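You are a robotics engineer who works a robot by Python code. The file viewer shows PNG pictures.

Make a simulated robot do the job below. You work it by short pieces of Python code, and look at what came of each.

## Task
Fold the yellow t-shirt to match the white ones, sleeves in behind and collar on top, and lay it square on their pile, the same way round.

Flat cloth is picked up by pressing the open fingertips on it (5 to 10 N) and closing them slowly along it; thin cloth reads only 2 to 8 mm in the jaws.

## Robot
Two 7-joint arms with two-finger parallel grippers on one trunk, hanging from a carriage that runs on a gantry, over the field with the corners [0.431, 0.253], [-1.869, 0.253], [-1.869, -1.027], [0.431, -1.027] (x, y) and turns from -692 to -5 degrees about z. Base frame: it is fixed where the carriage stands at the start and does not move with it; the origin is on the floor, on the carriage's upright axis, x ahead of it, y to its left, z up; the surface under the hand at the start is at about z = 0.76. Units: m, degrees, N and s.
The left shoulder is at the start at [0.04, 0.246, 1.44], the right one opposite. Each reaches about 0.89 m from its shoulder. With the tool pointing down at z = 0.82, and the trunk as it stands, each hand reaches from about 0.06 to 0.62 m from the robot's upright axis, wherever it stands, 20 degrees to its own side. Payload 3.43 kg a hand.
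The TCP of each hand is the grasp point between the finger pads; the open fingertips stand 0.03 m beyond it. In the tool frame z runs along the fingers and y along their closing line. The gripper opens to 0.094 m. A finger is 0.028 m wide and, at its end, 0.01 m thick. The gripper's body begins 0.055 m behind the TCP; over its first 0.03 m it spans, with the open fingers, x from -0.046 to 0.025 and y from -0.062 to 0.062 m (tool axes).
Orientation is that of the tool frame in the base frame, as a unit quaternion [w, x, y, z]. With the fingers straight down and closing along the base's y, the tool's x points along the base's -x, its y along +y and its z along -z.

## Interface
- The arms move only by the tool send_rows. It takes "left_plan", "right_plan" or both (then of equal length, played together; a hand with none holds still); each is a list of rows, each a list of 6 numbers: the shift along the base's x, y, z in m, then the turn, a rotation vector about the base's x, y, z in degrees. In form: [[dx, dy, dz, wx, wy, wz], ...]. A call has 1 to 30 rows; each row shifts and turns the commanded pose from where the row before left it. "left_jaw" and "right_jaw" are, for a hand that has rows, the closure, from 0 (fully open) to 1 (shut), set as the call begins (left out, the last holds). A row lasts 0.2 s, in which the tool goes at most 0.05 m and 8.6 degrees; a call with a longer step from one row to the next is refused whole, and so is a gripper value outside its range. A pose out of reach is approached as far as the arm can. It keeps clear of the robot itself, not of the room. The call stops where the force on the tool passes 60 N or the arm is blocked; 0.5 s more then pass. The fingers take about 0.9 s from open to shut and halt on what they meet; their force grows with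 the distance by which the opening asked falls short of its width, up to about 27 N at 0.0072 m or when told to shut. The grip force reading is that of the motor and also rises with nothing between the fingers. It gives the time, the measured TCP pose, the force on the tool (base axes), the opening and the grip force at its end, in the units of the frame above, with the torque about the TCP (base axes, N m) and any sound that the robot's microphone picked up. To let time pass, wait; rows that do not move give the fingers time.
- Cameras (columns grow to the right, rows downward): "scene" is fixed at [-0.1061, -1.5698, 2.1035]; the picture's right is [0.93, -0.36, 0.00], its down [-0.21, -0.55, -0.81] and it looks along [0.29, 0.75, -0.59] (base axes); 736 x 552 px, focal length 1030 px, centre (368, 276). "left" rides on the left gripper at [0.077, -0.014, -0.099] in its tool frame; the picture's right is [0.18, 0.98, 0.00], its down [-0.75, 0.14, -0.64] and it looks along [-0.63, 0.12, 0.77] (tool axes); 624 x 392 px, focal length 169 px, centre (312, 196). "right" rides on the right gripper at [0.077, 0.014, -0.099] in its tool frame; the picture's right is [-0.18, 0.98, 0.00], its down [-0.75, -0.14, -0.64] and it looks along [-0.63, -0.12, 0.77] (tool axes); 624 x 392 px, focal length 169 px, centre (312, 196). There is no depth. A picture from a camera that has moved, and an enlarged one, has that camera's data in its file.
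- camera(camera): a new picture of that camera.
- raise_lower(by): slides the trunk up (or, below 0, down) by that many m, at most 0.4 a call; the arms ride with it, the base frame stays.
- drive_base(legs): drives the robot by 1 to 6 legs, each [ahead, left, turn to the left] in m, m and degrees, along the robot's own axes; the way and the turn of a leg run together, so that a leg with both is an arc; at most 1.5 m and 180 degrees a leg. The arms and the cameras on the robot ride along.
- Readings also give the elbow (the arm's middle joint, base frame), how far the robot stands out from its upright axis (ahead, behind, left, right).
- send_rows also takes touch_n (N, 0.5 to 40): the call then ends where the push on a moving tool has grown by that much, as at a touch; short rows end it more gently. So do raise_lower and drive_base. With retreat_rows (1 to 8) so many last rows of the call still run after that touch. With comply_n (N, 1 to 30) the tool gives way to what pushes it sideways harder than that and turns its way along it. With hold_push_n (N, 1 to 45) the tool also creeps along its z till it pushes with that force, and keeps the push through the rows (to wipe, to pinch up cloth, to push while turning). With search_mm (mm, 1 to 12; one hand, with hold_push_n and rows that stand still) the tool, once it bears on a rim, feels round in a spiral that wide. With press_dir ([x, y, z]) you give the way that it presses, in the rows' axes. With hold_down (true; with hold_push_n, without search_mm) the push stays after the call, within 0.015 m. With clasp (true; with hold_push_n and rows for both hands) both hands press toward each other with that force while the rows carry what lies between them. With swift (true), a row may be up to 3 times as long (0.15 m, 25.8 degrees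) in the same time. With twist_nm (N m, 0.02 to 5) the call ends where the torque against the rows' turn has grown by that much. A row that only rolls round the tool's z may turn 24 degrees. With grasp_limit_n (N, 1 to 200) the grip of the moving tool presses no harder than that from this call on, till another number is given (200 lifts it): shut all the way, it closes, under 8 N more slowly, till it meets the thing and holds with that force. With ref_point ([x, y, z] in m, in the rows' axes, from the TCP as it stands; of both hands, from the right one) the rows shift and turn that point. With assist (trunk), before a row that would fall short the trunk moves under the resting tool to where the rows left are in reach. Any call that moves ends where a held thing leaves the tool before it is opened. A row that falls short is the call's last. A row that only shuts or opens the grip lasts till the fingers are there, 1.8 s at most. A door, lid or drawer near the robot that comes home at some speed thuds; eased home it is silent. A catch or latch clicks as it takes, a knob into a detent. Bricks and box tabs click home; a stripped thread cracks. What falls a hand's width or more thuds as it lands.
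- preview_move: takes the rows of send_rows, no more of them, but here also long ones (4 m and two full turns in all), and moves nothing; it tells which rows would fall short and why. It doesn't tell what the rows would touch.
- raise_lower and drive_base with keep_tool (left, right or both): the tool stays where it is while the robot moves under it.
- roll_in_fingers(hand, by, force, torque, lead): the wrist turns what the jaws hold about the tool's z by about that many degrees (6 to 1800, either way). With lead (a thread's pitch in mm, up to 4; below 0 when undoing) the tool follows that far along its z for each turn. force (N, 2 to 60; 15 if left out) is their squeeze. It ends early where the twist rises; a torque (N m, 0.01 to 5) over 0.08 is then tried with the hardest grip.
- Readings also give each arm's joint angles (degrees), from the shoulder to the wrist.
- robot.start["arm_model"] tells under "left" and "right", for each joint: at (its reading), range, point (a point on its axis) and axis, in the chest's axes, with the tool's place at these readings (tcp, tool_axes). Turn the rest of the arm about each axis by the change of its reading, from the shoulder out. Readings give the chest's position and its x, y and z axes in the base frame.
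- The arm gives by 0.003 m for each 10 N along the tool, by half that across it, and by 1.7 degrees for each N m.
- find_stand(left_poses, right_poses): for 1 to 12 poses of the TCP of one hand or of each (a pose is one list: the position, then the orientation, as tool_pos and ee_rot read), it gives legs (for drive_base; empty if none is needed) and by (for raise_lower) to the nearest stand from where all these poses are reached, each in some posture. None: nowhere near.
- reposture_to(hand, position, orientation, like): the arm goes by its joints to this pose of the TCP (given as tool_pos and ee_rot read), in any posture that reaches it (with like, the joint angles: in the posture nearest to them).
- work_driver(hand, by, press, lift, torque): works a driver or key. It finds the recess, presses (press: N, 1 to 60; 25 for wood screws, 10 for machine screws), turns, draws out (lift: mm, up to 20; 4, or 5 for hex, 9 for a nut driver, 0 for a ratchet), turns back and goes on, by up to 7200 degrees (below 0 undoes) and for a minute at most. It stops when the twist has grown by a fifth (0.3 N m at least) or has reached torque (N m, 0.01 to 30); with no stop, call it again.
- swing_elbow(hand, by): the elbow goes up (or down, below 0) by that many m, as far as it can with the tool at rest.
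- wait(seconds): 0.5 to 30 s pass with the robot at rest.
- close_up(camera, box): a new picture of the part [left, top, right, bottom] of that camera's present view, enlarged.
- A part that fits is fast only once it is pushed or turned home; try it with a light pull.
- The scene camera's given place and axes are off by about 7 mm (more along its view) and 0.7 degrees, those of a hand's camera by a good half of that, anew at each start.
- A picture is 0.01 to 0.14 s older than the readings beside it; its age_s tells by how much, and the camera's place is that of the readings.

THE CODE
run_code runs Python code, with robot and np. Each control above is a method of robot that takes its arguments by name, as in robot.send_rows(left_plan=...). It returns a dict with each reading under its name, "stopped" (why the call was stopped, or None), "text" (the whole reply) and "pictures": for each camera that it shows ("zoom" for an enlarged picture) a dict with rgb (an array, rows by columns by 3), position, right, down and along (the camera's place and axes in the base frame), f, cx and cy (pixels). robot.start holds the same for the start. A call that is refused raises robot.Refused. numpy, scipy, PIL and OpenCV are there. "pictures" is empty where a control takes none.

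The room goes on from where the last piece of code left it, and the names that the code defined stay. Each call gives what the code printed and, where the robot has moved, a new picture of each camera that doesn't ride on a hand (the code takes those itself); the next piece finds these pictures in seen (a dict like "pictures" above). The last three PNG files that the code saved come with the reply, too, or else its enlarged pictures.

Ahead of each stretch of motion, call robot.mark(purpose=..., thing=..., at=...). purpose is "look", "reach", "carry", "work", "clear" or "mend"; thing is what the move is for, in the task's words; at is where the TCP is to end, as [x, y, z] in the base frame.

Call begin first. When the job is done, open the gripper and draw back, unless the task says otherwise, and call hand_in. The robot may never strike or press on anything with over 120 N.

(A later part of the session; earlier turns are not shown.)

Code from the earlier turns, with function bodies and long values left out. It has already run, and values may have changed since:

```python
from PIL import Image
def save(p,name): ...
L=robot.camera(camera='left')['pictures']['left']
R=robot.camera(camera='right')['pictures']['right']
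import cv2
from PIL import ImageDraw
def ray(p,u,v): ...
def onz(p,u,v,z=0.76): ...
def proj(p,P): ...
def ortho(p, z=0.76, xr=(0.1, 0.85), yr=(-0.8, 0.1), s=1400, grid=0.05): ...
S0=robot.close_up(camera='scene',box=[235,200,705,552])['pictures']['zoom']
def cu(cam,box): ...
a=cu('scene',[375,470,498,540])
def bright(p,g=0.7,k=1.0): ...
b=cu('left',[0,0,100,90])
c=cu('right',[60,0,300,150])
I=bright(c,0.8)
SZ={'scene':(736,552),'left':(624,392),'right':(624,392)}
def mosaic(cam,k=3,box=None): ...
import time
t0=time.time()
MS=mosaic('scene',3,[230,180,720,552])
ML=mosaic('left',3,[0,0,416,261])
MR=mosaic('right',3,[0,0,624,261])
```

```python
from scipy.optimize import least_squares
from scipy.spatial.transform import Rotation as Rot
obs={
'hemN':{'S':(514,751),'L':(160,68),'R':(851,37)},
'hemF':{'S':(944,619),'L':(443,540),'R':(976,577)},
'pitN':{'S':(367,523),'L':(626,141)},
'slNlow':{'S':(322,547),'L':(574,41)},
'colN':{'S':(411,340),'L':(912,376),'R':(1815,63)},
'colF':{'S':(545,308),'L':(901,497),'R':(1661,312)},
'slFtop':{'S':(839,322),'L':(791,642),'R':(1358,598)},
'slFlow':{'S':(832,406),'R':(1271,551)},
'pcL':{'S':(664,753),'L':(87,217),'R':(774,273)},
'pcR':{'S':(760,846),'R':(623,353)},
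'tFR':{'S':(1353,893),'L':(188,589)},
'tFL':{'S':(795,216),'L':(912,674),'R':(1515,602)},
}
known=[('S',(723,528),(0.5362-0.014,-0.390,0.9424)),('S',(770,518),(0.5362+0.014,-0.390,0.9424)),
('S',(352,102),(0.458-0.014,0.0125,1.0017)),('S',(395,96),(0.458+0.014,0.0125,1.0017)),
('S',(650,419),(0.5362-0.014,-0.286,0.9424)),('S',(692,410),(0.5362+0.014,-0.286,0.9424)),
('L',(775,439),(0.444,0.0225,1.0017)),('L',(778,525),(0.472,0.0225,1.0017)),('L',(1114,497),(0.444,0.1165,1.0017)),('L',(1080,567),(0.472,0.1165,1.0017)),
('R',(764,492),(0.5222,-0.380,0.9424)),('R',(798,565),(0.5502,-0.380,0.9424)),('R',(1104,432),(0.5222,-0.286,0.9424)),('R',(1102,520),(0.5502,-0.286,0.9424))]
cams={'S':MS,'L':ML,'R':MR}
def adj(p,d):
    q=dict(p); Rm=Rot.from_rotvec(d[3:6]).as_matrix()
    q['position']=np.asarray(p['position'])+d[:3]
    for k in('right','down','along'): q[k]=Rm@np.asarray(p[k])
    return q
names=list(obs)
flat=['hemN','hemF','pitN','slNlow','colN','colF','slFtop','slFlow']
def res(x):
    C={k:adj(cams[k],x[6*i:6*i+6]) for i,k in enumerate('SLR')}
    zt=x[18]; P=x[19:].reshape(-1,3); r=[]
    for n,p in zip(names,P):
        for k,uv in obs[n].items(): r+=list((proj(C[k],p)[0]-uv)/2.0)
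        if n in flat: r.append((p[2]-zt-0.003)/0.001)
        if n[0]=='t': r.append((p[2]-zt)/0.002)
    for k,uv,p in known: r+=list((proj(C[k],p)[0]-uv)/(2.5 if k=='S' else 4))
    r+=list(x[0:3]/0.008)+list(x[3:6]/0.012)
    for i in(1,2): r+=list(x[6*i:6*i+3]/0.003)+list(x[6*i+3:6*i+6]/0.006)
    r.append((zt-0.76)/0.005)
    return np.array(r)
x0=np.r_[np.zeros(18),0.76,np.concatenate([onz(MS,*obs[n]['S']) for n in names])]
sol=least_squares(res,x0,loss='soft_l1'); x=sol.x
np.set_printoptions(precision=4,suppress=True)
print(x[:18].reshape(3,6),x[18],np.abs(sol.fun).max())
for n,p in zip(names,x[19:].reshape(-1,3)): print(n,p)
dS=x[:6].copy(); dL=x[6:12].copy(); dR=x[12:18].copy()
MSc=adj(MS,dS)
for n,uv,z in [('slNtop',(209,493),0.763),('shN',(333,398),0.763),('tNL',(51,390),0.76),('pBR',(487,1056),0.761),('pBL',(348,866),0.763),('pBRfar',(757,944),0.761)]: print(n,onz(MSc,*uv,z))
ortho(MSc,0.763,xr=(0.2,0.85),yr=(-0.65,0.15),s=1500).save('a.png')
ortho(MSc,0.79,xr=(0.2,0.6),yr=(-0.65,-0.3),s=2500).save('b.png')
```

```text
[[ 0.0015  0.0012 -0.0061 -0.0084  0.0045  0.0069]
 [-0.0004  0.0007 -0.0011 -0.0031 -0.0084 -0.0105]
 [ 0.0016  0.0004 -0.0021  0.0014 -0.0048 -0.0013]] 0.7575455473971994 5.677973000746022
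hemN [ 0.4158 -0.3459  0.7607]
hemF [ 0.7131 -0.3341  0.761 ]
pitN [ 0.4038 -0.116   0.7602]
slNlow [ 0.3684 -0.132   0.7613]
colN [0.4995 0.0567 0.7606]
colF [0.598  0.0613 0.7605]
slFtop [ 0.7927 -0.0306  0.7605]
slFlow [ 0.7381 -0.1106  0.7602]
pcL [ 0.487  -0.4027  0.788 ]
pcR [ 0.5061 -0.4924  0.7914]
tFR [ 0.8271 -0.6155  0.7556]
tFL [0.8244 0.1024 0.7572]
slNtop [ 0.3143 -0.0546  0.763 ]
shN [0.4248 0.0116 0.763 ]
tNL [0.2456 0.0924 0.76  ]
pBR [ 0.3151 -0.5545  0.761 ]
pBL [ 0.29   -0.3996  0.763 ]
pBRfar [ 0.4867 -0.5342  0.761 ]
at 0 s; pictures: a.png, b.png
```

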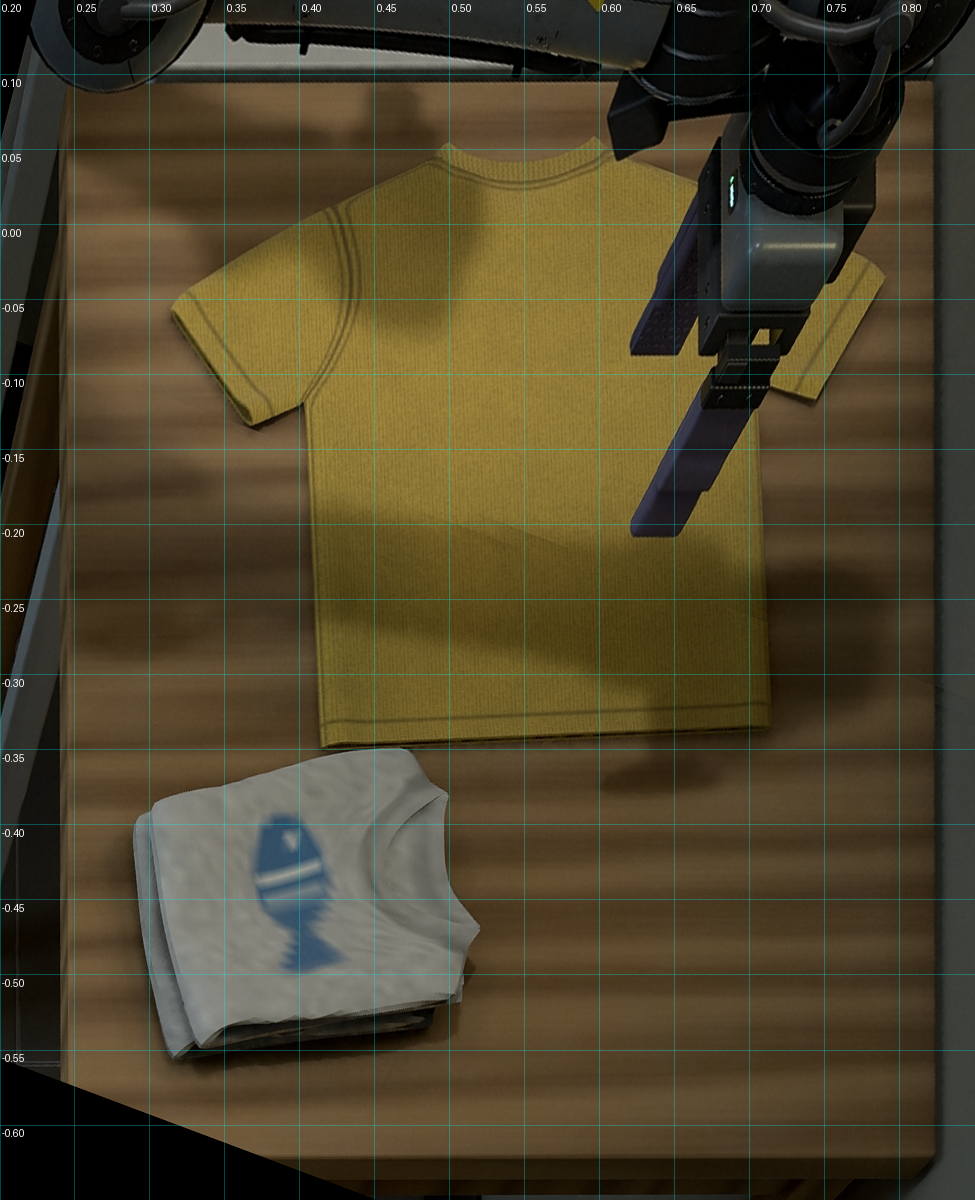

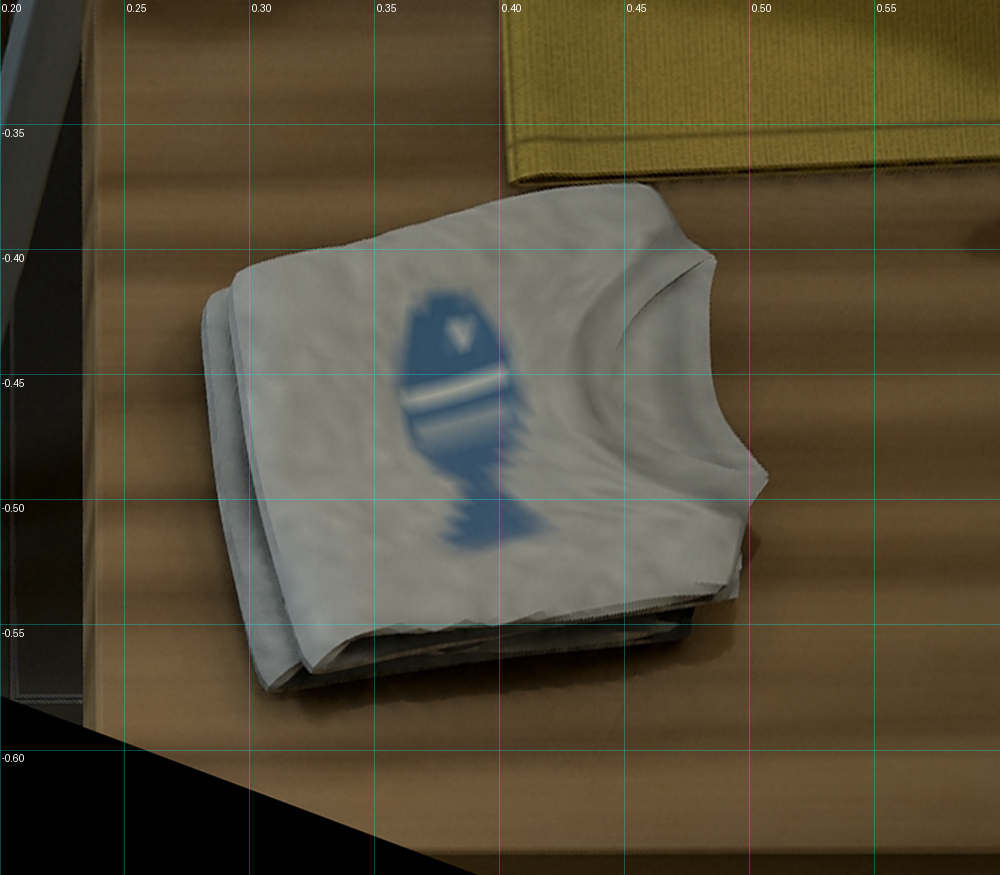

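```python
O=np.array([0.5645,-0.340,0]); ang=np.radians(2.25)
eu=np.array([np.cos(ang),np.sin(ang),0]); ev=np.array([-np.sin(ang),np.cos(ang),0]); ez=np.array([0,0,1.])
def UV(u,v,z): return O+u*eu+v*ev+z*ez
def toUV(p): d=np.asarray(p)-O; return np.array([d@eu,d@ev,d[2]])
ST={}
def upd(r,show=True):
    global ST
    ST=r
    if show:
        print('t',r['t'],'stopped',r['stopped'])
        for h in('left','right'):
            print(' ',h,np.array(r[h+'_tool_pos']),'F',r[h+'_force'],'w',r[h+'_gripper_width'],'g',r[h+'_gripper_force'],'q',r[h+'_joint angles'])
    return r
def pose(h):
    q=ST[h+'_ee_rot']; return np.array(ST[h+'_tool_pos'],float),Rot.from_quat([q[1],q[2],q[3],q[0]])
def quat(R): q=R.as_quat(); return [float(q[3]),float(q[0]),float(q[1]),float(q[2])]
R0=Rot.from_quat([0,1,0,0])
def RZ(d): return Rot.from_rotvec([0,0,np.radians(d)])
def RA(ax,d): return Rot.from_rotvec(np.asarray(ax)*np.radians(d))
def rows_from(start,poses):
    p,Rm=start; out=[]
    for q,Q in poses:
        out.append([float(a) for a in np.r_[q-p,np.degrees((Q*Rm.inv()).as_rotvec())]]); p,Rm=q,Q
    return out
def ease(n,k=0.6):
    t=np.arange(1,n+1)/n; return (1-k)*t+k*(1-np.cos(np.pi*t))/2
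def bez(pts,t):
    pts=[np.asarray(p,float) for p in pts]
    while len(pts)>1: pts=[a*(1-t)+b*t for a,b in zip(pts[:-1],pts[1:])]
    return pts[0]
def glide(start,end,n,via=(),rot_end=1.0):
    p,Rm=start; q,Q=end; rv=(Q*Rm.inv()).as_rotvec()
    return [(bez([p,*via,q],t),Rot.from_rotvec(rv*min(1,t/rot_end))*Rm) for t in ease(n)]
def jaw(w): return float(np.clip(1-w/0.094,0,1))
def scene(k=3,box=[270,250,690,552]): return adj(mosaic('scene',k,box),dS)
def hand(h,box=None):
    p=robot.camera(camera=h)['pictures'][h] if box is None else cu(h,box)
    return p
robot.mark(purpose='reach',thing='yellow t-shirt, far sleeve and hem corner',at=[0.718,-0.11,1.03])
r=upd(robot.drive_base(legs=[[0.26,-0.18,0]],keep_tool='right'))
print(r['text'])
```

```text
t 1.0 stopped None
  left [0.4679 0.0629 1.0316] F [1.2, 0.7, -0.2] w 0.0939 g 0.1 q [11.9, -5.2, -22.1, 98.7, -0.6, -111.7, 23.3]
  right [ 0.5359 -0.3328  0.9717] F [2.0, -0.4, 0.6] w 0.0939 g 0.1 q [17.2, 3.1, 7.9, 83.0, 3.5, -100.5, -11.9]
t: 1.0
left_tool_pos: [0.4679, 0.0629, 1.0316]
left_ee_rot: [0.0, 0.0, 1.0, 0.0]
left_force: [1.2, 0.7, -0.2]
left_wrist_torque: [-0.12, 0.06, 0.05]
left_gripper_width: 0.0939
left_gripper_force: 0.1
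left_joint angles: [11.9, -5.2, -22.1, 98.7, -0.6, -111.7, 23.3]
left_elbow: [0.148, 0.197, 1.117]
right_tool_pos: [0.5359, -0.3328, 0.9717]
right_ee_rot: [0.0, 0.0, 1.0, 0.0]
right_force: [2.0, -0.4, 0.6]
right_wrist_torque: [0.09, 0.19, 0.1]
right_gripper_width: 0.0939
right_gripper_force: 0.1
right_joint angles: [17.2, 3.1, 7.9, 83.0, 3.5, -100.5, -11.9]
right_elbow: [0.18, -0.276, 1.127]
trunk travel left (down, up): [-0.593, 0.188]
robot x, y, heading: [0.0091, -0.0075, 0.0]
stands out: [0.57, 0.09, 0.31, 0.39]
chest position: [0.0101, -0.0066, 1.4404]
chest axes: [[1.0, 0.0, -0.0003], [0.0, 1.0, 0.0001], [0.0003, -0.0001, 1.0]]
cut short: leg 1
at 1 s; pictures: scene
```

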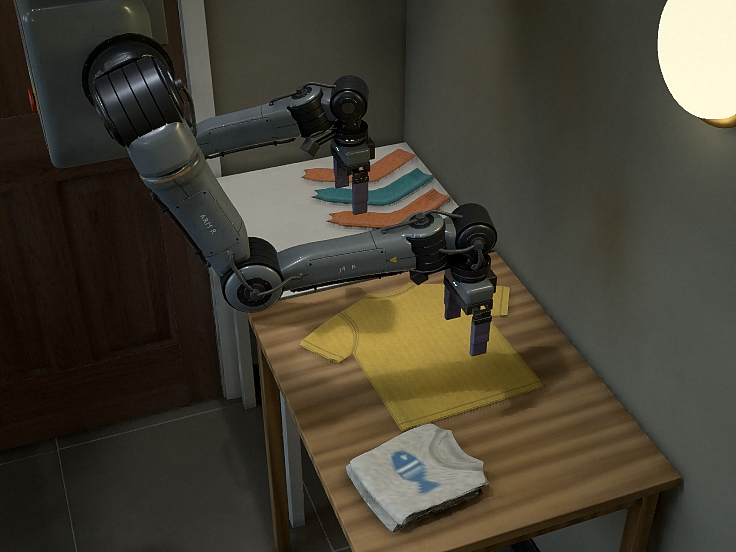

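```python
RLh=RZ(-90+2.25)*R0; RRh=RZ(90+2.25)*R0
def P7(p,R): return [float(a) for a in p]+quat(R)
r=robot.find_stand(left_poses=[P7(UV(0.19,0.29,0.79),RLh),P7(UV(0,0.29,0.79),RLh)],right_poses=[P7(UV(0.13,0.035,0.79),RRh),P7(UV(0.05,0.035,0.79),RRh)])
print(r['text'])
r=robot.find_stand(left_poses=[P7([0.76,-0.3,0.79],RLh)],right_poses=[P7([0.76,-0.55,0.79],RRh)])
print(r['text'])
r=robot.find_stand(left_poses=[P7([0.95,0.1,0.79],RLh)],right_poses=[P7([0.95,-0.15,0.79],RRh)])
print(r['text'])
```

```text
legs: [[0.225, -0.15, 0.0]]
by: -0.2
legs: [[0.3, -0.3, 0.0]]
by: -0.2
legs: [[0.4208, 0.0, 0.0]]
by: -0.2
at 1 s; pictures: scene
```

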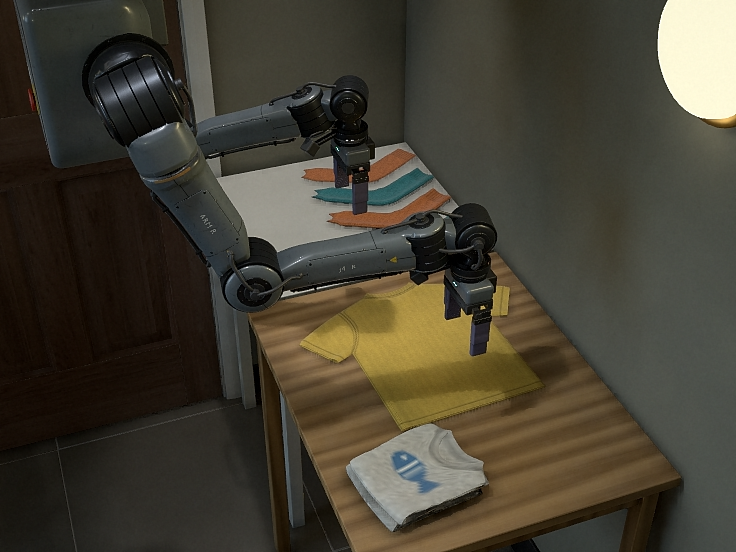

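```python
def send(Lp=None,Rp=None,lj=None,rj=None,show=True,preview=False,starts=None,**kw):
    a={}
    if Lp is not None: a['left_plan']=rows_from(starts['left'] if starts else pose('left'),Lp)
    if Rp is not None: a['right_plan']=rows_from(starts['right'] if starts else pose('right'),Rp)
    if preview:
        r=robot.preview_move(**a); print(r['text']); return r
    if lj is not None: a['left_jaw']=lj
    if rj is not None: a['right_jaw']=rj
    return upd(robot.send_rows(**a,**kw),show)
drv=np.array([0.25,-0.17,0])
gL=UV(0.175,0.288,0.90); gR=UV(0.12,0.035,0.90)
Lp=glide(pose('left'),(gL-drv,RLh),16); Rp=glide(pose('right'),(gR-drv,RRh),16)
print(gL,gR)
r=send(Lp,Rp,preview=True)
```

```text
[ 0.7281 -0.0454  0.9   ] [ 0.683  -0.3003  0.9   ]
left hand would fall short: row 4, 5, 6, 7, 8, 9, 10, 11, 12, 13, 14, 15, 16 (row 4: the arm would meet the robot's body; short by 0.009 m and 5.0 degrees; another posture of the arm reaches the last pose; with assist the robot looks for a place from which the rows are in reach)
at 1 s; pictures: scene
```

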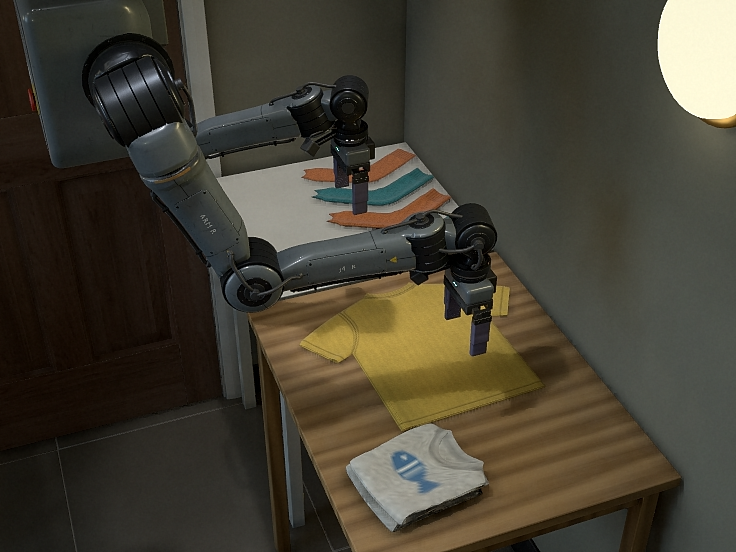

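```python
def glide(start,end,n,via=(),r0=0.0,r1=1.0,pos_end=1.0):
    p,Rm=start; q,Q=end; rv=(Q*Rm.inv()).as_rotvec(); out=[]
    for i,t in enumerate(ease(n)):
        s=np.clip(((i+1)/n-r0)/(r1-r0),0,1); s=0.7*s+0.3*(1-np.cos(np.pi*s))/2
        tt=t
        if pos_end<1:
            a=min(1,(i+1)/n/pos_end); tt=0.4*a+0.6*(1-np.cos(np.pi*a))/2
        out.append((bez([p,*via,q],tt),Rot.from_rotvec(rv*s)*Rm))
    return out
Lp=glide(pose('left'),(gL-drv,RLh),18,r0=0.3,pos_end=0.6); Rp=glide(pose('right'),(gR-drv,RRh),18)
r=send(Lp,Rp,preview=True)
```

```text
every row is in reach
at 1 s; pictures: scene
```

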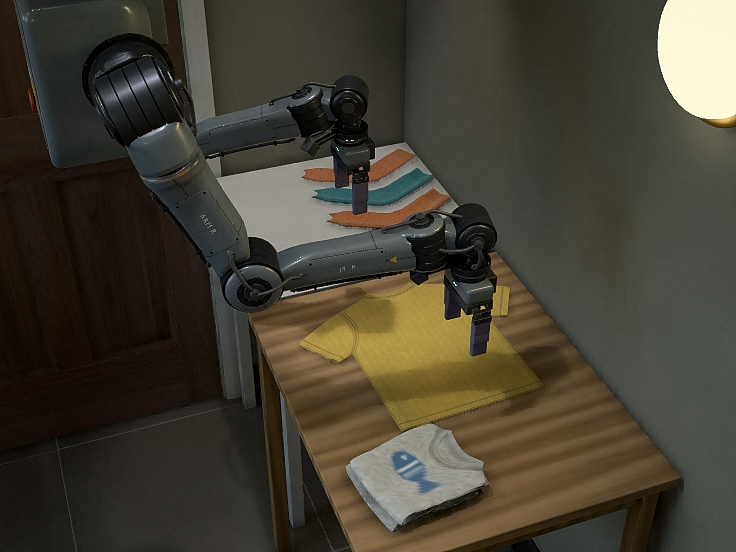

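```python
robot.mark(purpose='reach',thing='yellow t-shirt, far sleeve and hem corner',at=[float(a) for a in gL])
r=send(Lp,Rp,lj=jaw(0.04),rj=jaw(0.036))
r=upd(robot.drive_base(legs=[[0.25,-0.17,0]])); print(r['text'])
def hands(name='h.png',k=2):
    a=hand('left'); b=hand('right')
    im=np.vstack([np.asarray(bright(a,0.8)),np.asarray(bright(b,0.8))])
    Image.fromarray(im).resize((624*k,784*k),Image.LANCZOS).save(name); return a,b
a,b=hands()
```

```text
t 5.0 stopped None
  left [0.4787 0.1247 0.8999] F [1.1, 1.3, 1.4] w 0.0399 g 0.1 q [11.4, -2.2, -7.5, 79.4, -42.4, -91.3, -37.7]
  right [ 0.4333 -0.1307  0.8999] F [0.6, -0.4, 0.8] w 0.036 g 0.0 q [2.4, -2.0, -10.7, 89.9, -30.7, -93.1, -50.8]
t 7.3 stopped None
  left [ 0.7283 -0.0466  0.9002] F [0.6, 1.9, 0.2] w 0.0399 g 0.0 q [11.4, -2.2, -7.5, 79.5, -42.3, -91.4, -37.6]
  right [ 0.6823 -0.3019  0.9003] F [1.3, 0.6, -1.0] w 0.036 g 0.0 q [2.4, -2.0, -10.6, 90.0, -30.7, -93.2, -50.7]
t: 7.3
left_tool_pos: [0.7283, -0.0466, 0.9002]
left_ee_rot: [-0.002, 0.693, 0.721, 0.002]
left_force: [0.6, 1.9, 0.2]
left_wrist_torque: [-0.34, -0.04, -0.02]
left_gripper_width: 0.0399
left_gripper_force: 0.0
left_joint angles: [11.4, -2.2, -7.5, 79.5, -42.3, -91.4, -37.6]
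left_elbow: [0.397, 0.052, 1.115]
right_tool_pos: [0.6823, -0.3019, 0.9003]
right_ee_rot: [0.001, 0.719, -0.695, 0.001]
right_force: [1.3, 0.6, -1.0]
right_wrist_torque: [0.02, 0.0, 0.18]
right_gripper_width: 0.036
right_gripper_force: 0.0
right_joint angles: [2.4, -2.0, -10.6, 90.0, -30.7, -93.2, -50.7]
right_elbow: [0.344, -0.405, 1.104]
trunk travel left (down, up): [-0.593, 0.188]
robot x, y, heading: [0.2579, -0.1768, 0.1]
stands out: [0.52, 0.09, 0.31, 0.31]
chest position: [0.2599, -0.177, 1.4405]
chest axes: [[1.0, -0.0017, 0.0001], [0.0017, 1.0, -0.0002], [-0.0001, 0.0002, 1.0]]
at 7 s; pictures: scene, h.png
```

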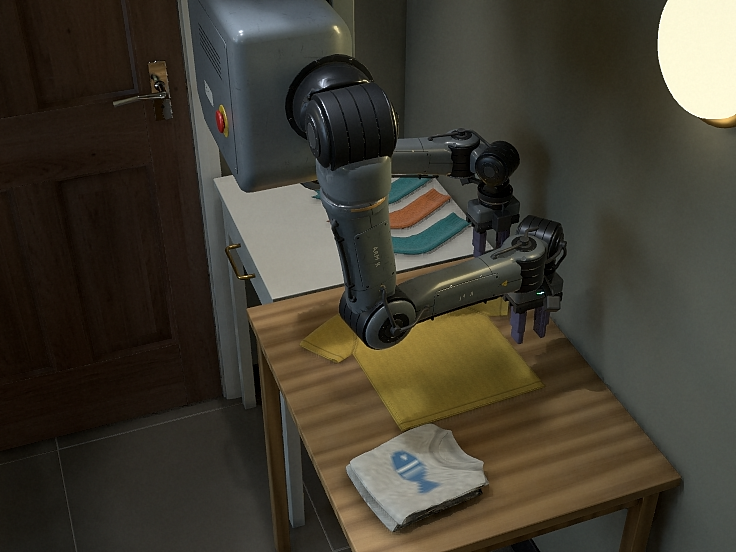

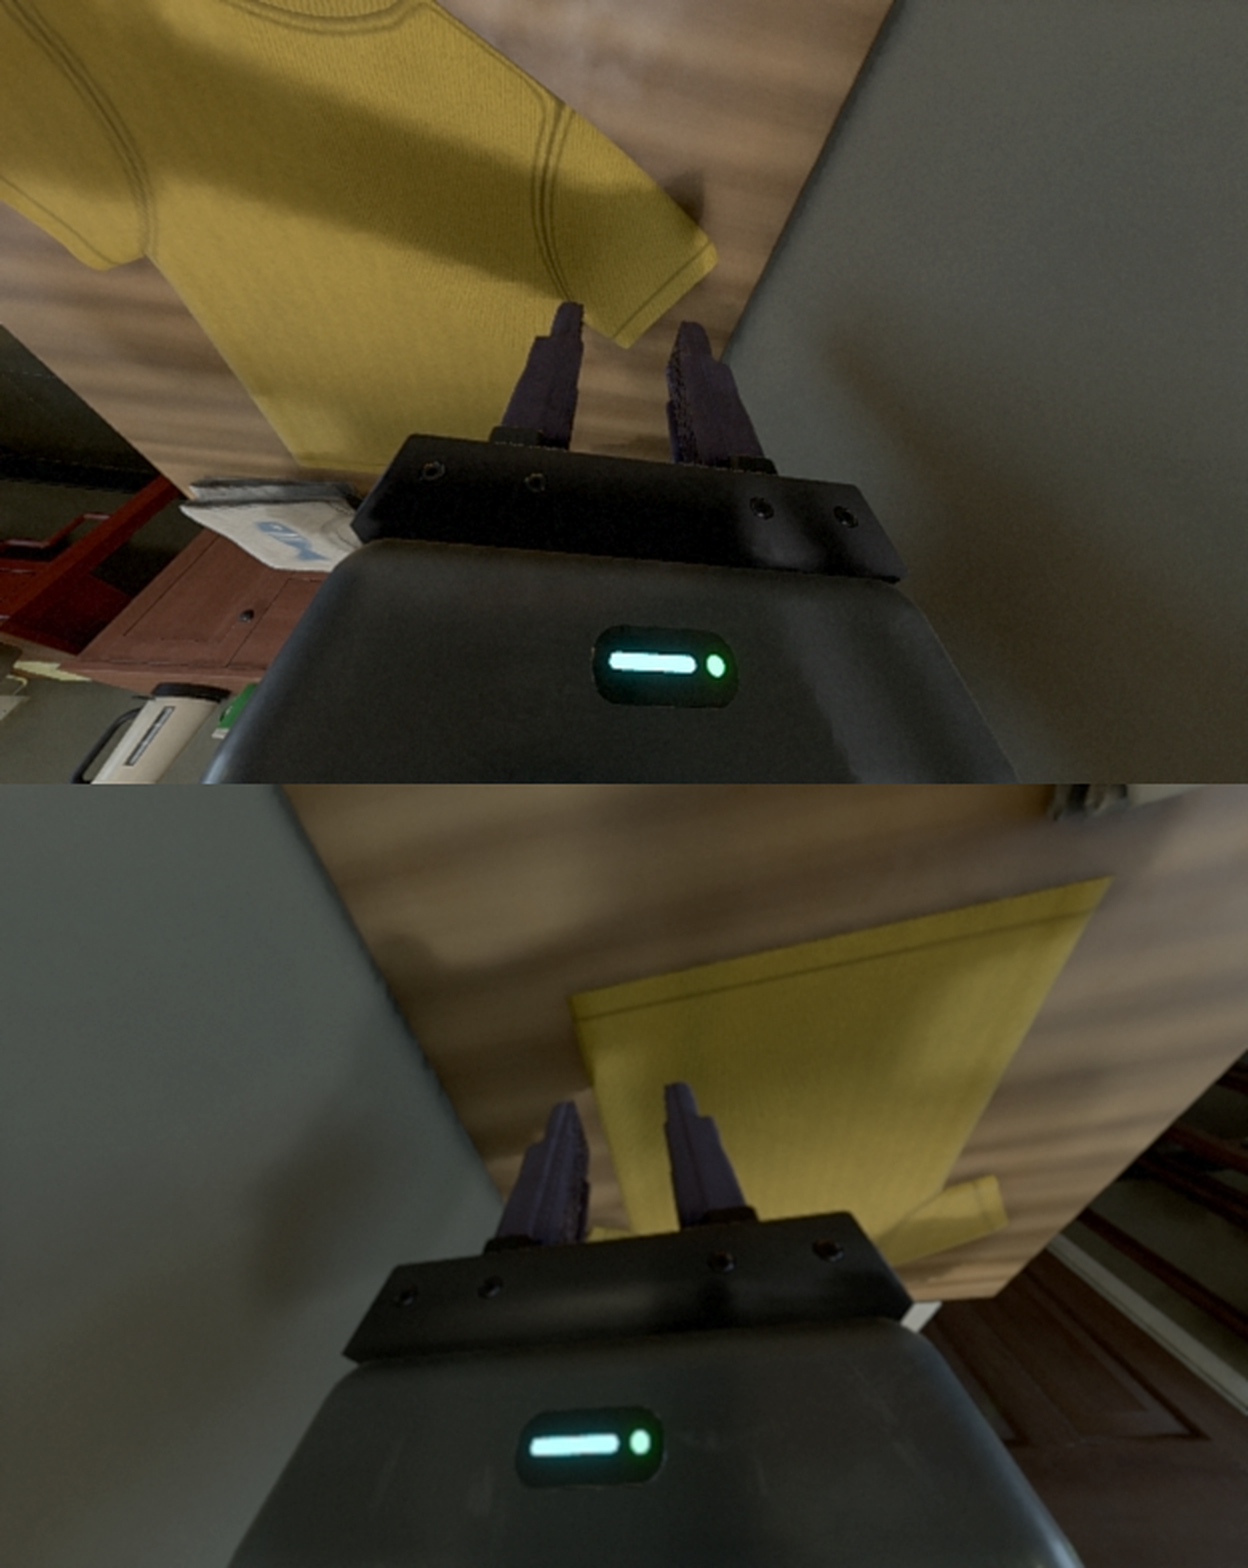

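```python
ML2=mosaic('left',3,[0,0,624,300]); MR2=mosaic('right',3,[0,0,624,261])
bright(ML2).save('a.png'); bright(MR2).save('b.png')
```

```text
at 7 s; pictures: a.png, b.png
```

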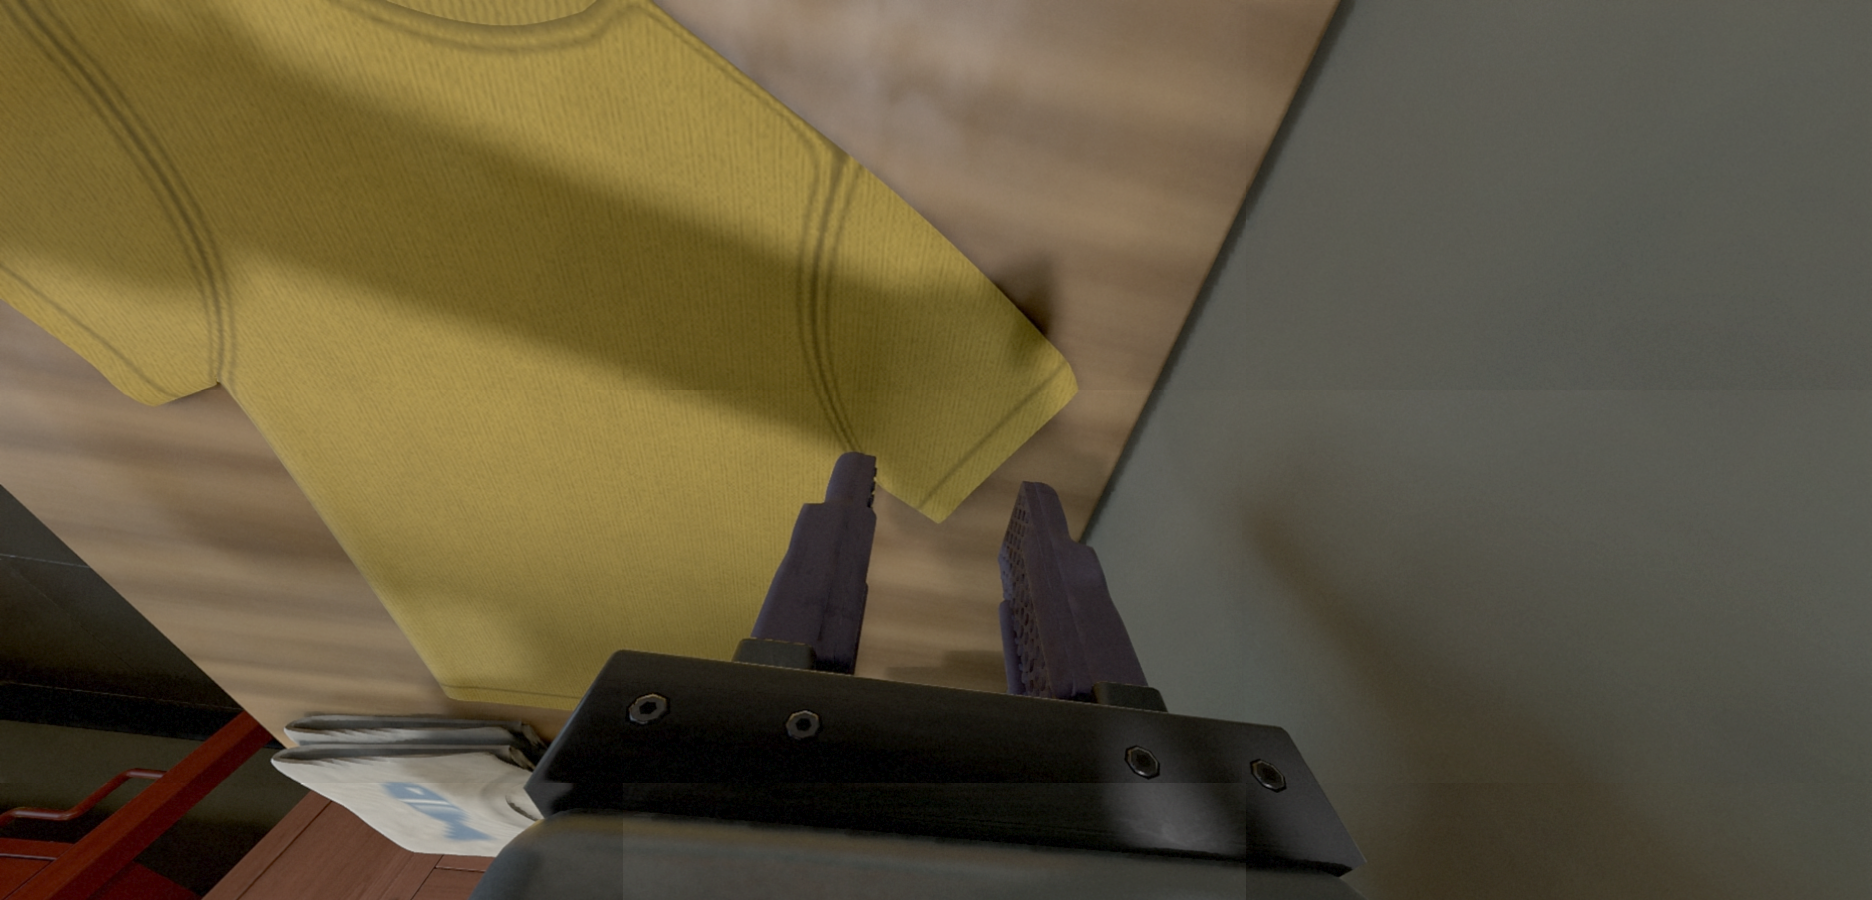

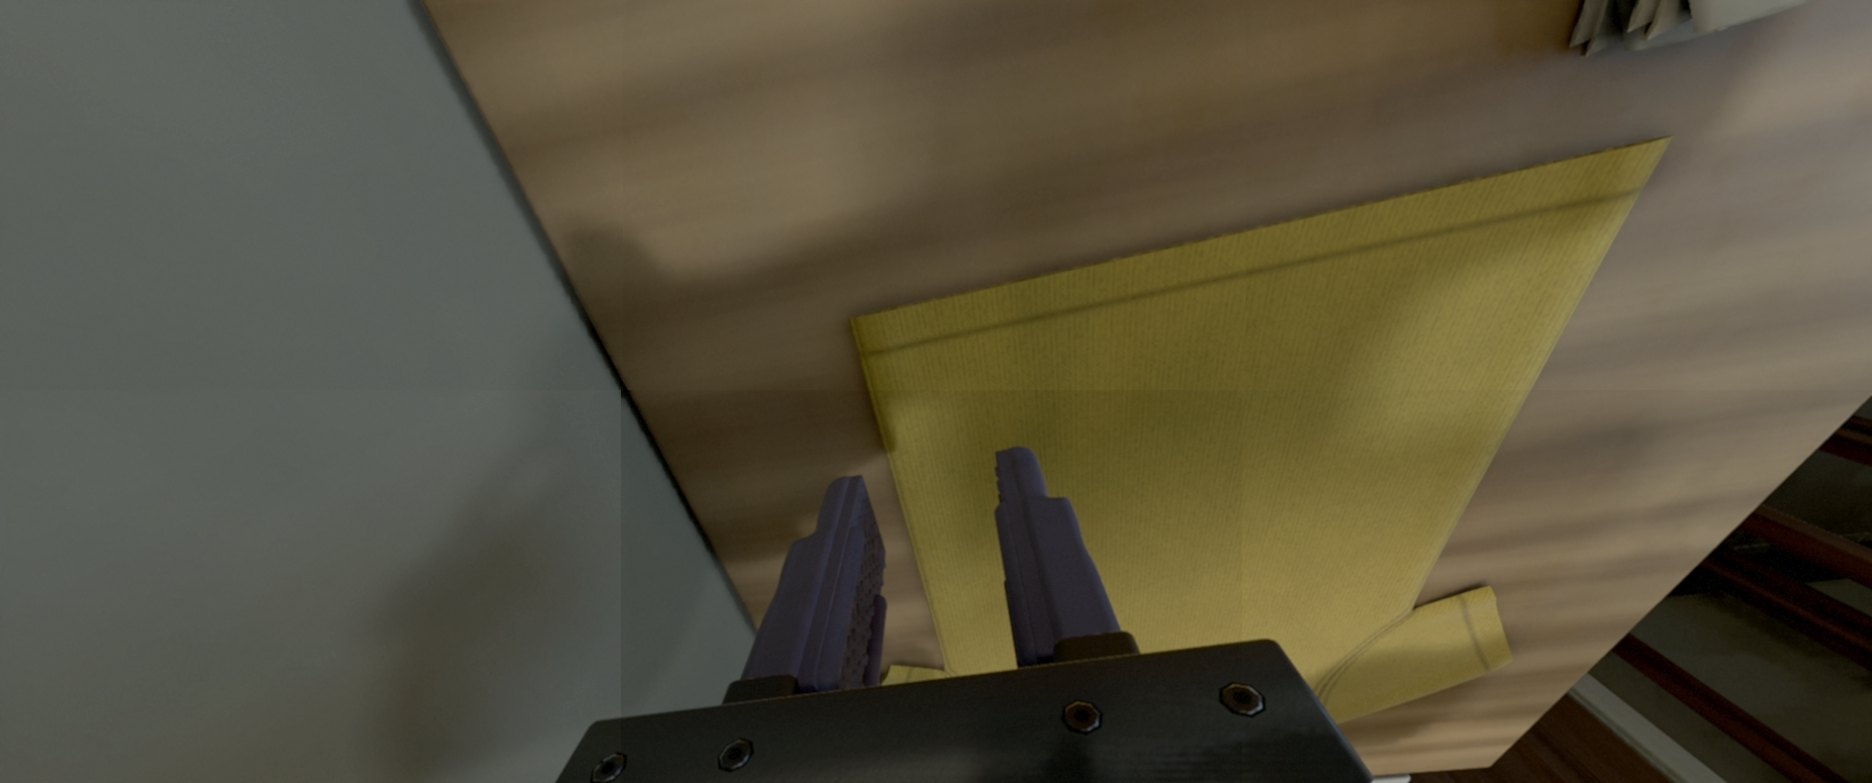

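```python
def adjc(p,d):
    # errors in the camera's own frame
    q=dict(p); A=np.stack([p['right'],p['down'],p['along']],1)
    B=A@Rot.from_rotvec(d[3:6]).as_matrix()
    q['position']=np.asarray(p['position'])+A@d[:3]; q['right'],q['down'],q['along']=B[:,0],B[:,1],B[:,2]
    return q
obs['hemN'].update({'L2':(447,699),'R2':(1672,136)}); obs['hemF']['R2']=(849,319)
obs['pitN'].update({'L2':(219,382),'R2':(1414,607)}); obs['slFtop']['L2']=(1078,393); obs['slFlow'].update({'L2':(940,523),'R2':(890,665)})
obs['slNlow'].update({'L2':(152,406),'R2':(1488,586)})
cams.update({'L2':ML2,'R2':MR2})
def res(x):
    C={k:adjc(cams[k],x[6*'SLR'.index(k[0]):][:6]) for k in cams}
    zt=x[18]; P=x[19:].reshape(-1,3); r=[]
    for n,p in zip(names,P):
        for k,uv in obs[n].items(): r+=list((proj(C[k],p)[0]-uv)/2.0)
        if n in flat: r.append((p[2]-zt-0.003)/0.001)
        if n[0]=='t': r.append((p[2]-zt)/0.002)
    for k,uv,p in known: r+=list((proj(C[k],p)[0]-uv)/(2.5 if k=='S' else 6))
    r+=list(x[0:3]/0.008)+list(x[3:6]/0.012)
    for i in(1,2): r+=list(x[6*i:6*i+3]/0.003)+list(x[6*i+3:6*i+6]/0.006)
    r.append((zt-0.76)/0.005)
    return np.array(r)
sol=least_squares(res,x0,loss='soft_l1'); x=sol.x
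print(x[:18].reshape(3,6),x[18],np.abs(sol.fun).max(),np.sqrt(np.mean(sol.fun**2)))
PT=dict(zip(names,x[19:].reshape(-1,3)))
for n,p in PT.items(): print(n,p,toUV(p))
DC={'scene':x[:6].copy(),'left':x[6:12].copy(),'right':x[12:18].copy()}
def scene(k=3,box=[270,250,690,552]): return adjc(mosaic('scene',k,box),DC['scene'])
def hand(h,box=None):
    p=robot.camera(camera=h)['pictures'][h] if box is None else cu(h,box)
    return adjc(p,DC[h])
c=adjc(ML2,DC['left'])
for uv in[(1338,0),(1085,535)]: print('table far edge',onz(c,*uv,x[18]))
for uv in[(1354,0),(1092,538)]: print('wall?',onz(c,*uv,x[18]))
```

```text
[[ 0.0001  0.0017  0.0054 -0.0105 -0.0058 -0.0031]
 [ 0.0004 -0.0017  0.0006 -0.0077 -0.0133  0.0027]
 [ 0.0007  0.0002  0.0011 -0.0053 -0.0014  0.0013]] 0.7596446870736253 8.170285323343705 1.0381684789767236
hemN [ 0.4154 -0.3468  0.7628] [-0.1492 -0.001   0.7628]
hemF [ 0.7134 -0.3348  0.7628] [ 0.149  -0.0007  0.7628]
pitN [ 0.4031 -0.1172  0.7615] [-0.1525  0.2289  0.7615]
slNlow [ 0.3684 -0.1335  0.7634] [-0.1878  0.214   0.7634]
colN [0.499  0.0544 0.7624] [-0.05    0.3967  0.7624]
colF [0.5969 0.0589 0.7624] [0.0481 0.3973 0.7624]
slFtop [ 0.79   -0.035   0.7634] [0.2373 0.2959 0.7634]
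slFlow [ 0.7433 -0.1168  0.7629] [0.1874 0.216  0.7629]
pcL [ 0.4864 -0.4036  0.7899] [-0.0806 -0.0605  0.7899]
pcR [ 0.5056 -0.4932  0.7929] [-0.0649 -0.1508  0.7929]
tFR [ 0.826  -0.6168  0.7581] [ 0.2504 -0.2869  0.7581]
tFL [0.823  0.1    0.7588] [0.2755 0.4295 0.7588]
table far edge [0.8236 0.0928 0.7596]
table far edge [ 0.8261 -0.1109  0.7596]
wall? [0.8284 0.0938 0.7596]
wall? [ 0.8308 -0.1119  0.7596]
at 7 s; pictures: none, as the robot has not moved
```

```python
ZT=0.76
def tipPose(u,v,z,tilt,Rh):
    # tilt>0: hand leans toward +u ; (u,v,z) is the point between the fingertips
    Q=RA(ev,tilt)*Rh
    return UV(u,v,z)-Q.apply([0,0,0.03]),Q
def foldarc(up,v,uf,Rh,n,tilt_end,h_end=0.014,hk=0.9,hmin=0.0,v_end=None):
    sg=np.sign(up); r=abs(up-uf); out=[]
    for t in ease(n,0.5):
        th=np.pi*t
        u=uf+sg*r*np.cos(th)*(1-0.12*np.sin(th))
        z=ZT+0.002+max(r*hk,hmin)*np.sin(th)*(1-0.0)+ (h_end-0.002)*t**2
        s=np.clip((t-0.15)/0.8,0,1)
        out.append(tipPose(u,v if v_end is None else v+(v_end-v)*t,z,-sg*tilt_end*s,Rh))
    return out
dL_=glide(pose('left'),tipPose(0.197,0.288,0.770,0,RLh),6); dR_=glide(pose('right'),tipPose(0.1275,0.035,0.770,0,RRh),6)
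r=send(dL_+foldarc(0.177,0.288,0.082,RLh,20,45),dR_+foldarc(0.111,0.035,0.082,RRh,20,45),preview=True)
```

```text
every row is in reach
at 7 s; pictures: scene
```

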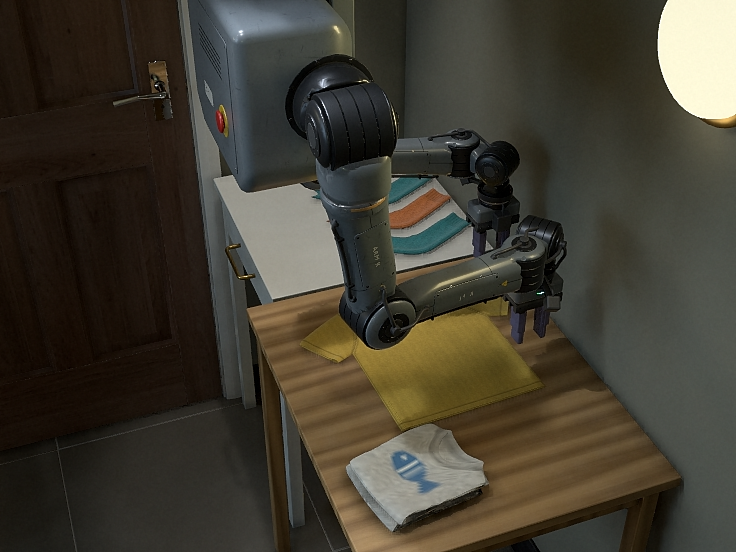

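```python
robot.mark(purpose='reach',thing='yellow t-shirt, far sleeve and hem corner',at=[float(a) for a in UV(0.197,0.288,0.79)])
r=send(dL_,dR_,rj=jaw(0.033))
Z=[0,0,0,0,0,0]
r=upd(robot.send_rows(left_plan=[Z]*5,right_plan=[Z]*5,hold_push_n=7)); print(r['text'])
def hz(name='h.png',box=[208,80,416,211]):
    a=hand('left',box); b=hand('right',box)
    im=np.vstack([np.asarray(bright(a,0.7)),np.asarray(bright(b,0.7))])
    Image.fromarray(im).resize((936,1176),Image.LANCZOS).save(name); return a,b
a,b=hz()
```

```text
t 9.0 stopped None
  left [ 0.7502 -0.0444  0.7996] F [-0.4, 0.3, 0.6] w 0.0399 g 0.2 q [21.5, 3.3, -22.3, 52.5, -30.6, -68.8, -39.0]
  right [ 0.6908 -0.3     0.8004] F [0.1, -1.1, 0.5] w 0.033 g 0.0 q [9.1, 3.5, -20.9, 68.5, -24.6, -74.5, -48.0]
t 10.2 stopped None
  left [ 0.751  -0.0448  0.7926] F [-1.8, 1.7, 5.9] w 0.0399 g 0.1 q [22.3, 3.1, -22.7, 50.1, -29.9, -67.0, -39.7]
  right [ 0.6912 -0.2999  0.7924] F [-1.3, 1.0, 4.4] w 0.033 g 0.4 q [9.8, 3.6, -21.6, 66.4, -24.0, -72.9, -48.2]
t: 10.2
left_tool_pos: [0.751, -0.0448, 0.7926]
left_ee_rot: [0.001, 0.694, 0.72, -0.002]
left_force: [-1.8, 1.7, 5.9]
left_mean force: [-0.73, 1.35, 2.27]
left_wrist_torque: [-0.31, -0.15, 0.0]
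left_gripper_width: 0.0399
left_gripper_force: 0.1
left_joint angles: [22.3, 3.1, -22.7, 50.1, -29.9, -67.0, -39.7]
left_elbow: [0.456, 0.075, 1.138]
right_tool_pos: [0.6912, -0.2999, 0.7924]
right_ee_rot: [0.001, 0.719, -0.695, -0.001]
right_force: [-1.3, 1.0, 4.4]
right_mean force: [-0.16, 0.36, 1.71]
right_wrist_torque: [-0.2, 0.09, 0.28]
right_gripper_width: 0.033
right_gripper_force: 0.4
right_joint angles: [9.8, 3.6, -21.6, 66.4, -24.0, -72.9, -48.2]
right_elbow: [0.386, -0.433, 1.112]
left joints allow a turn about the tool's z of: [240.0, -110.0]
right joints allow a turn about the tool's z of: [110.0, -240.0]
trunk travel left (down, up): [-0.593, 0.188]
robot x, y, heading: [0.2583, -0.177, 0.1]
stands out: [0.54, 0.09, 0.32, 0.32]
chest position: [0.2602, -0.1771, 1.4406]
chest axes: [[1.0, -0.0017, 0.0001], [0.0017, 1.0, 0.0001], [-0.0001, -0.0001, 1.0]]
at 10 s; pictures: scene, h.png
```

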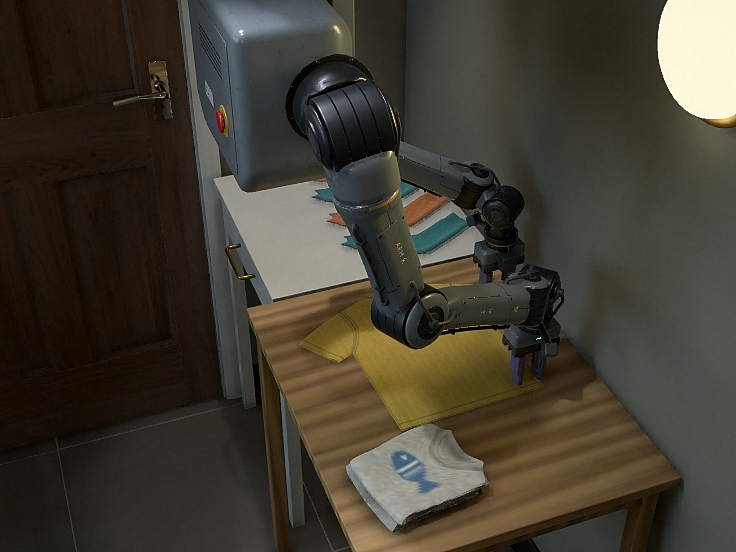

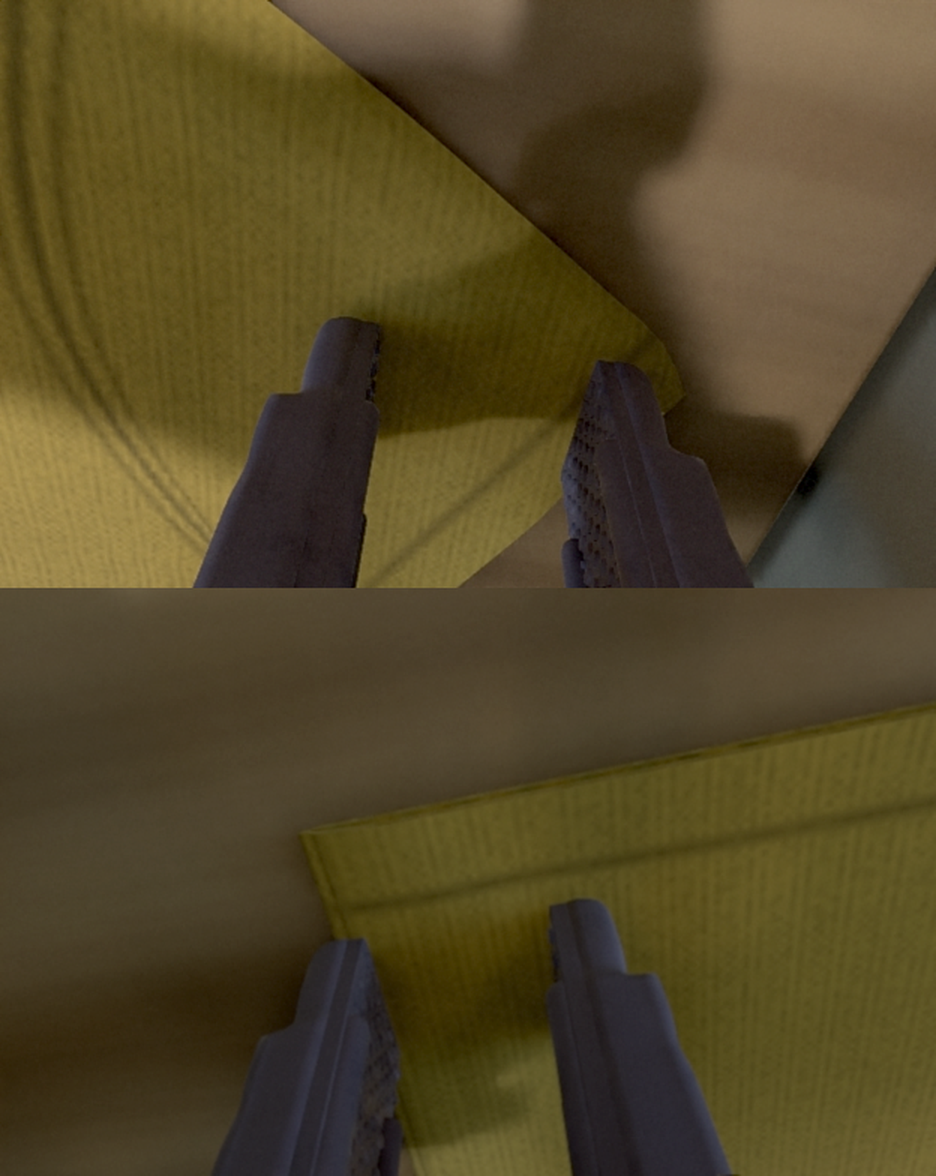

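```python
robot.mark(purpose='work',thing='yellow t-shirt: pinch up far sleeve and hem corner',at=[float(a) for a in UV(0.179,0.288,0.792)])
def pinch_step(wl,wr,dirL,dirR,push=7,n=2,show=True):
    a={}
    for h,w,d in(('left',wl,dirL),('right',wr,dirR)):
        if w is None: continue
        s=(ST[h+'_gripper_width']-max(w,0.005))/2
        s=max(s,0)
        a[h+'_plan']=[[float(c) for c in np.asarray(d)*s/n]+[0,0,0]]*n; a[h+'_jaw']=jaw(w)
    return upd(robot.send_rows(**a,hold_push_n=push),show)
r=pinch_step(0.032,0.027,-eu,-eu)
r=pinch_step(0.024,0.021,-eu,-eu)
a,b=hz()
```

```text
t 11.1 stopped None
  left [ 0.749  -0.045   0.7926] F [2.1, 1.3, 5.8] w 0.03 g 0.2 q [21.5, 3.4, -22.9, 51.4, -30.0, -67.0, -39.4]
  right [ 0.6902 -0.2997  0.7924] F [-0.7, 1.1, 5.4] w 0.0252 g 1.5 q [9.6, 3.6, -21.7, 66.6, -24.3, -73.0, -48.3]
t 12.2 stopped None
  left [ 0.7462 -0.0452  0.7926] F [3.3, 1.7, 7.1] w 0.0219 g 0.5 q [20.9, 3.6, -23.1, 52.3, -30.0, -67.2, -39.0]
  right [ 0.6886 -0.2999  0.7923] F [0.1, 0.5, 6.9] w 0.0195 g 0.7 q [9.3, 3.7, -21.6, 67.0, -24.4, -73.0, -48.2]
at 12 s; pictures: scene, h.png
```

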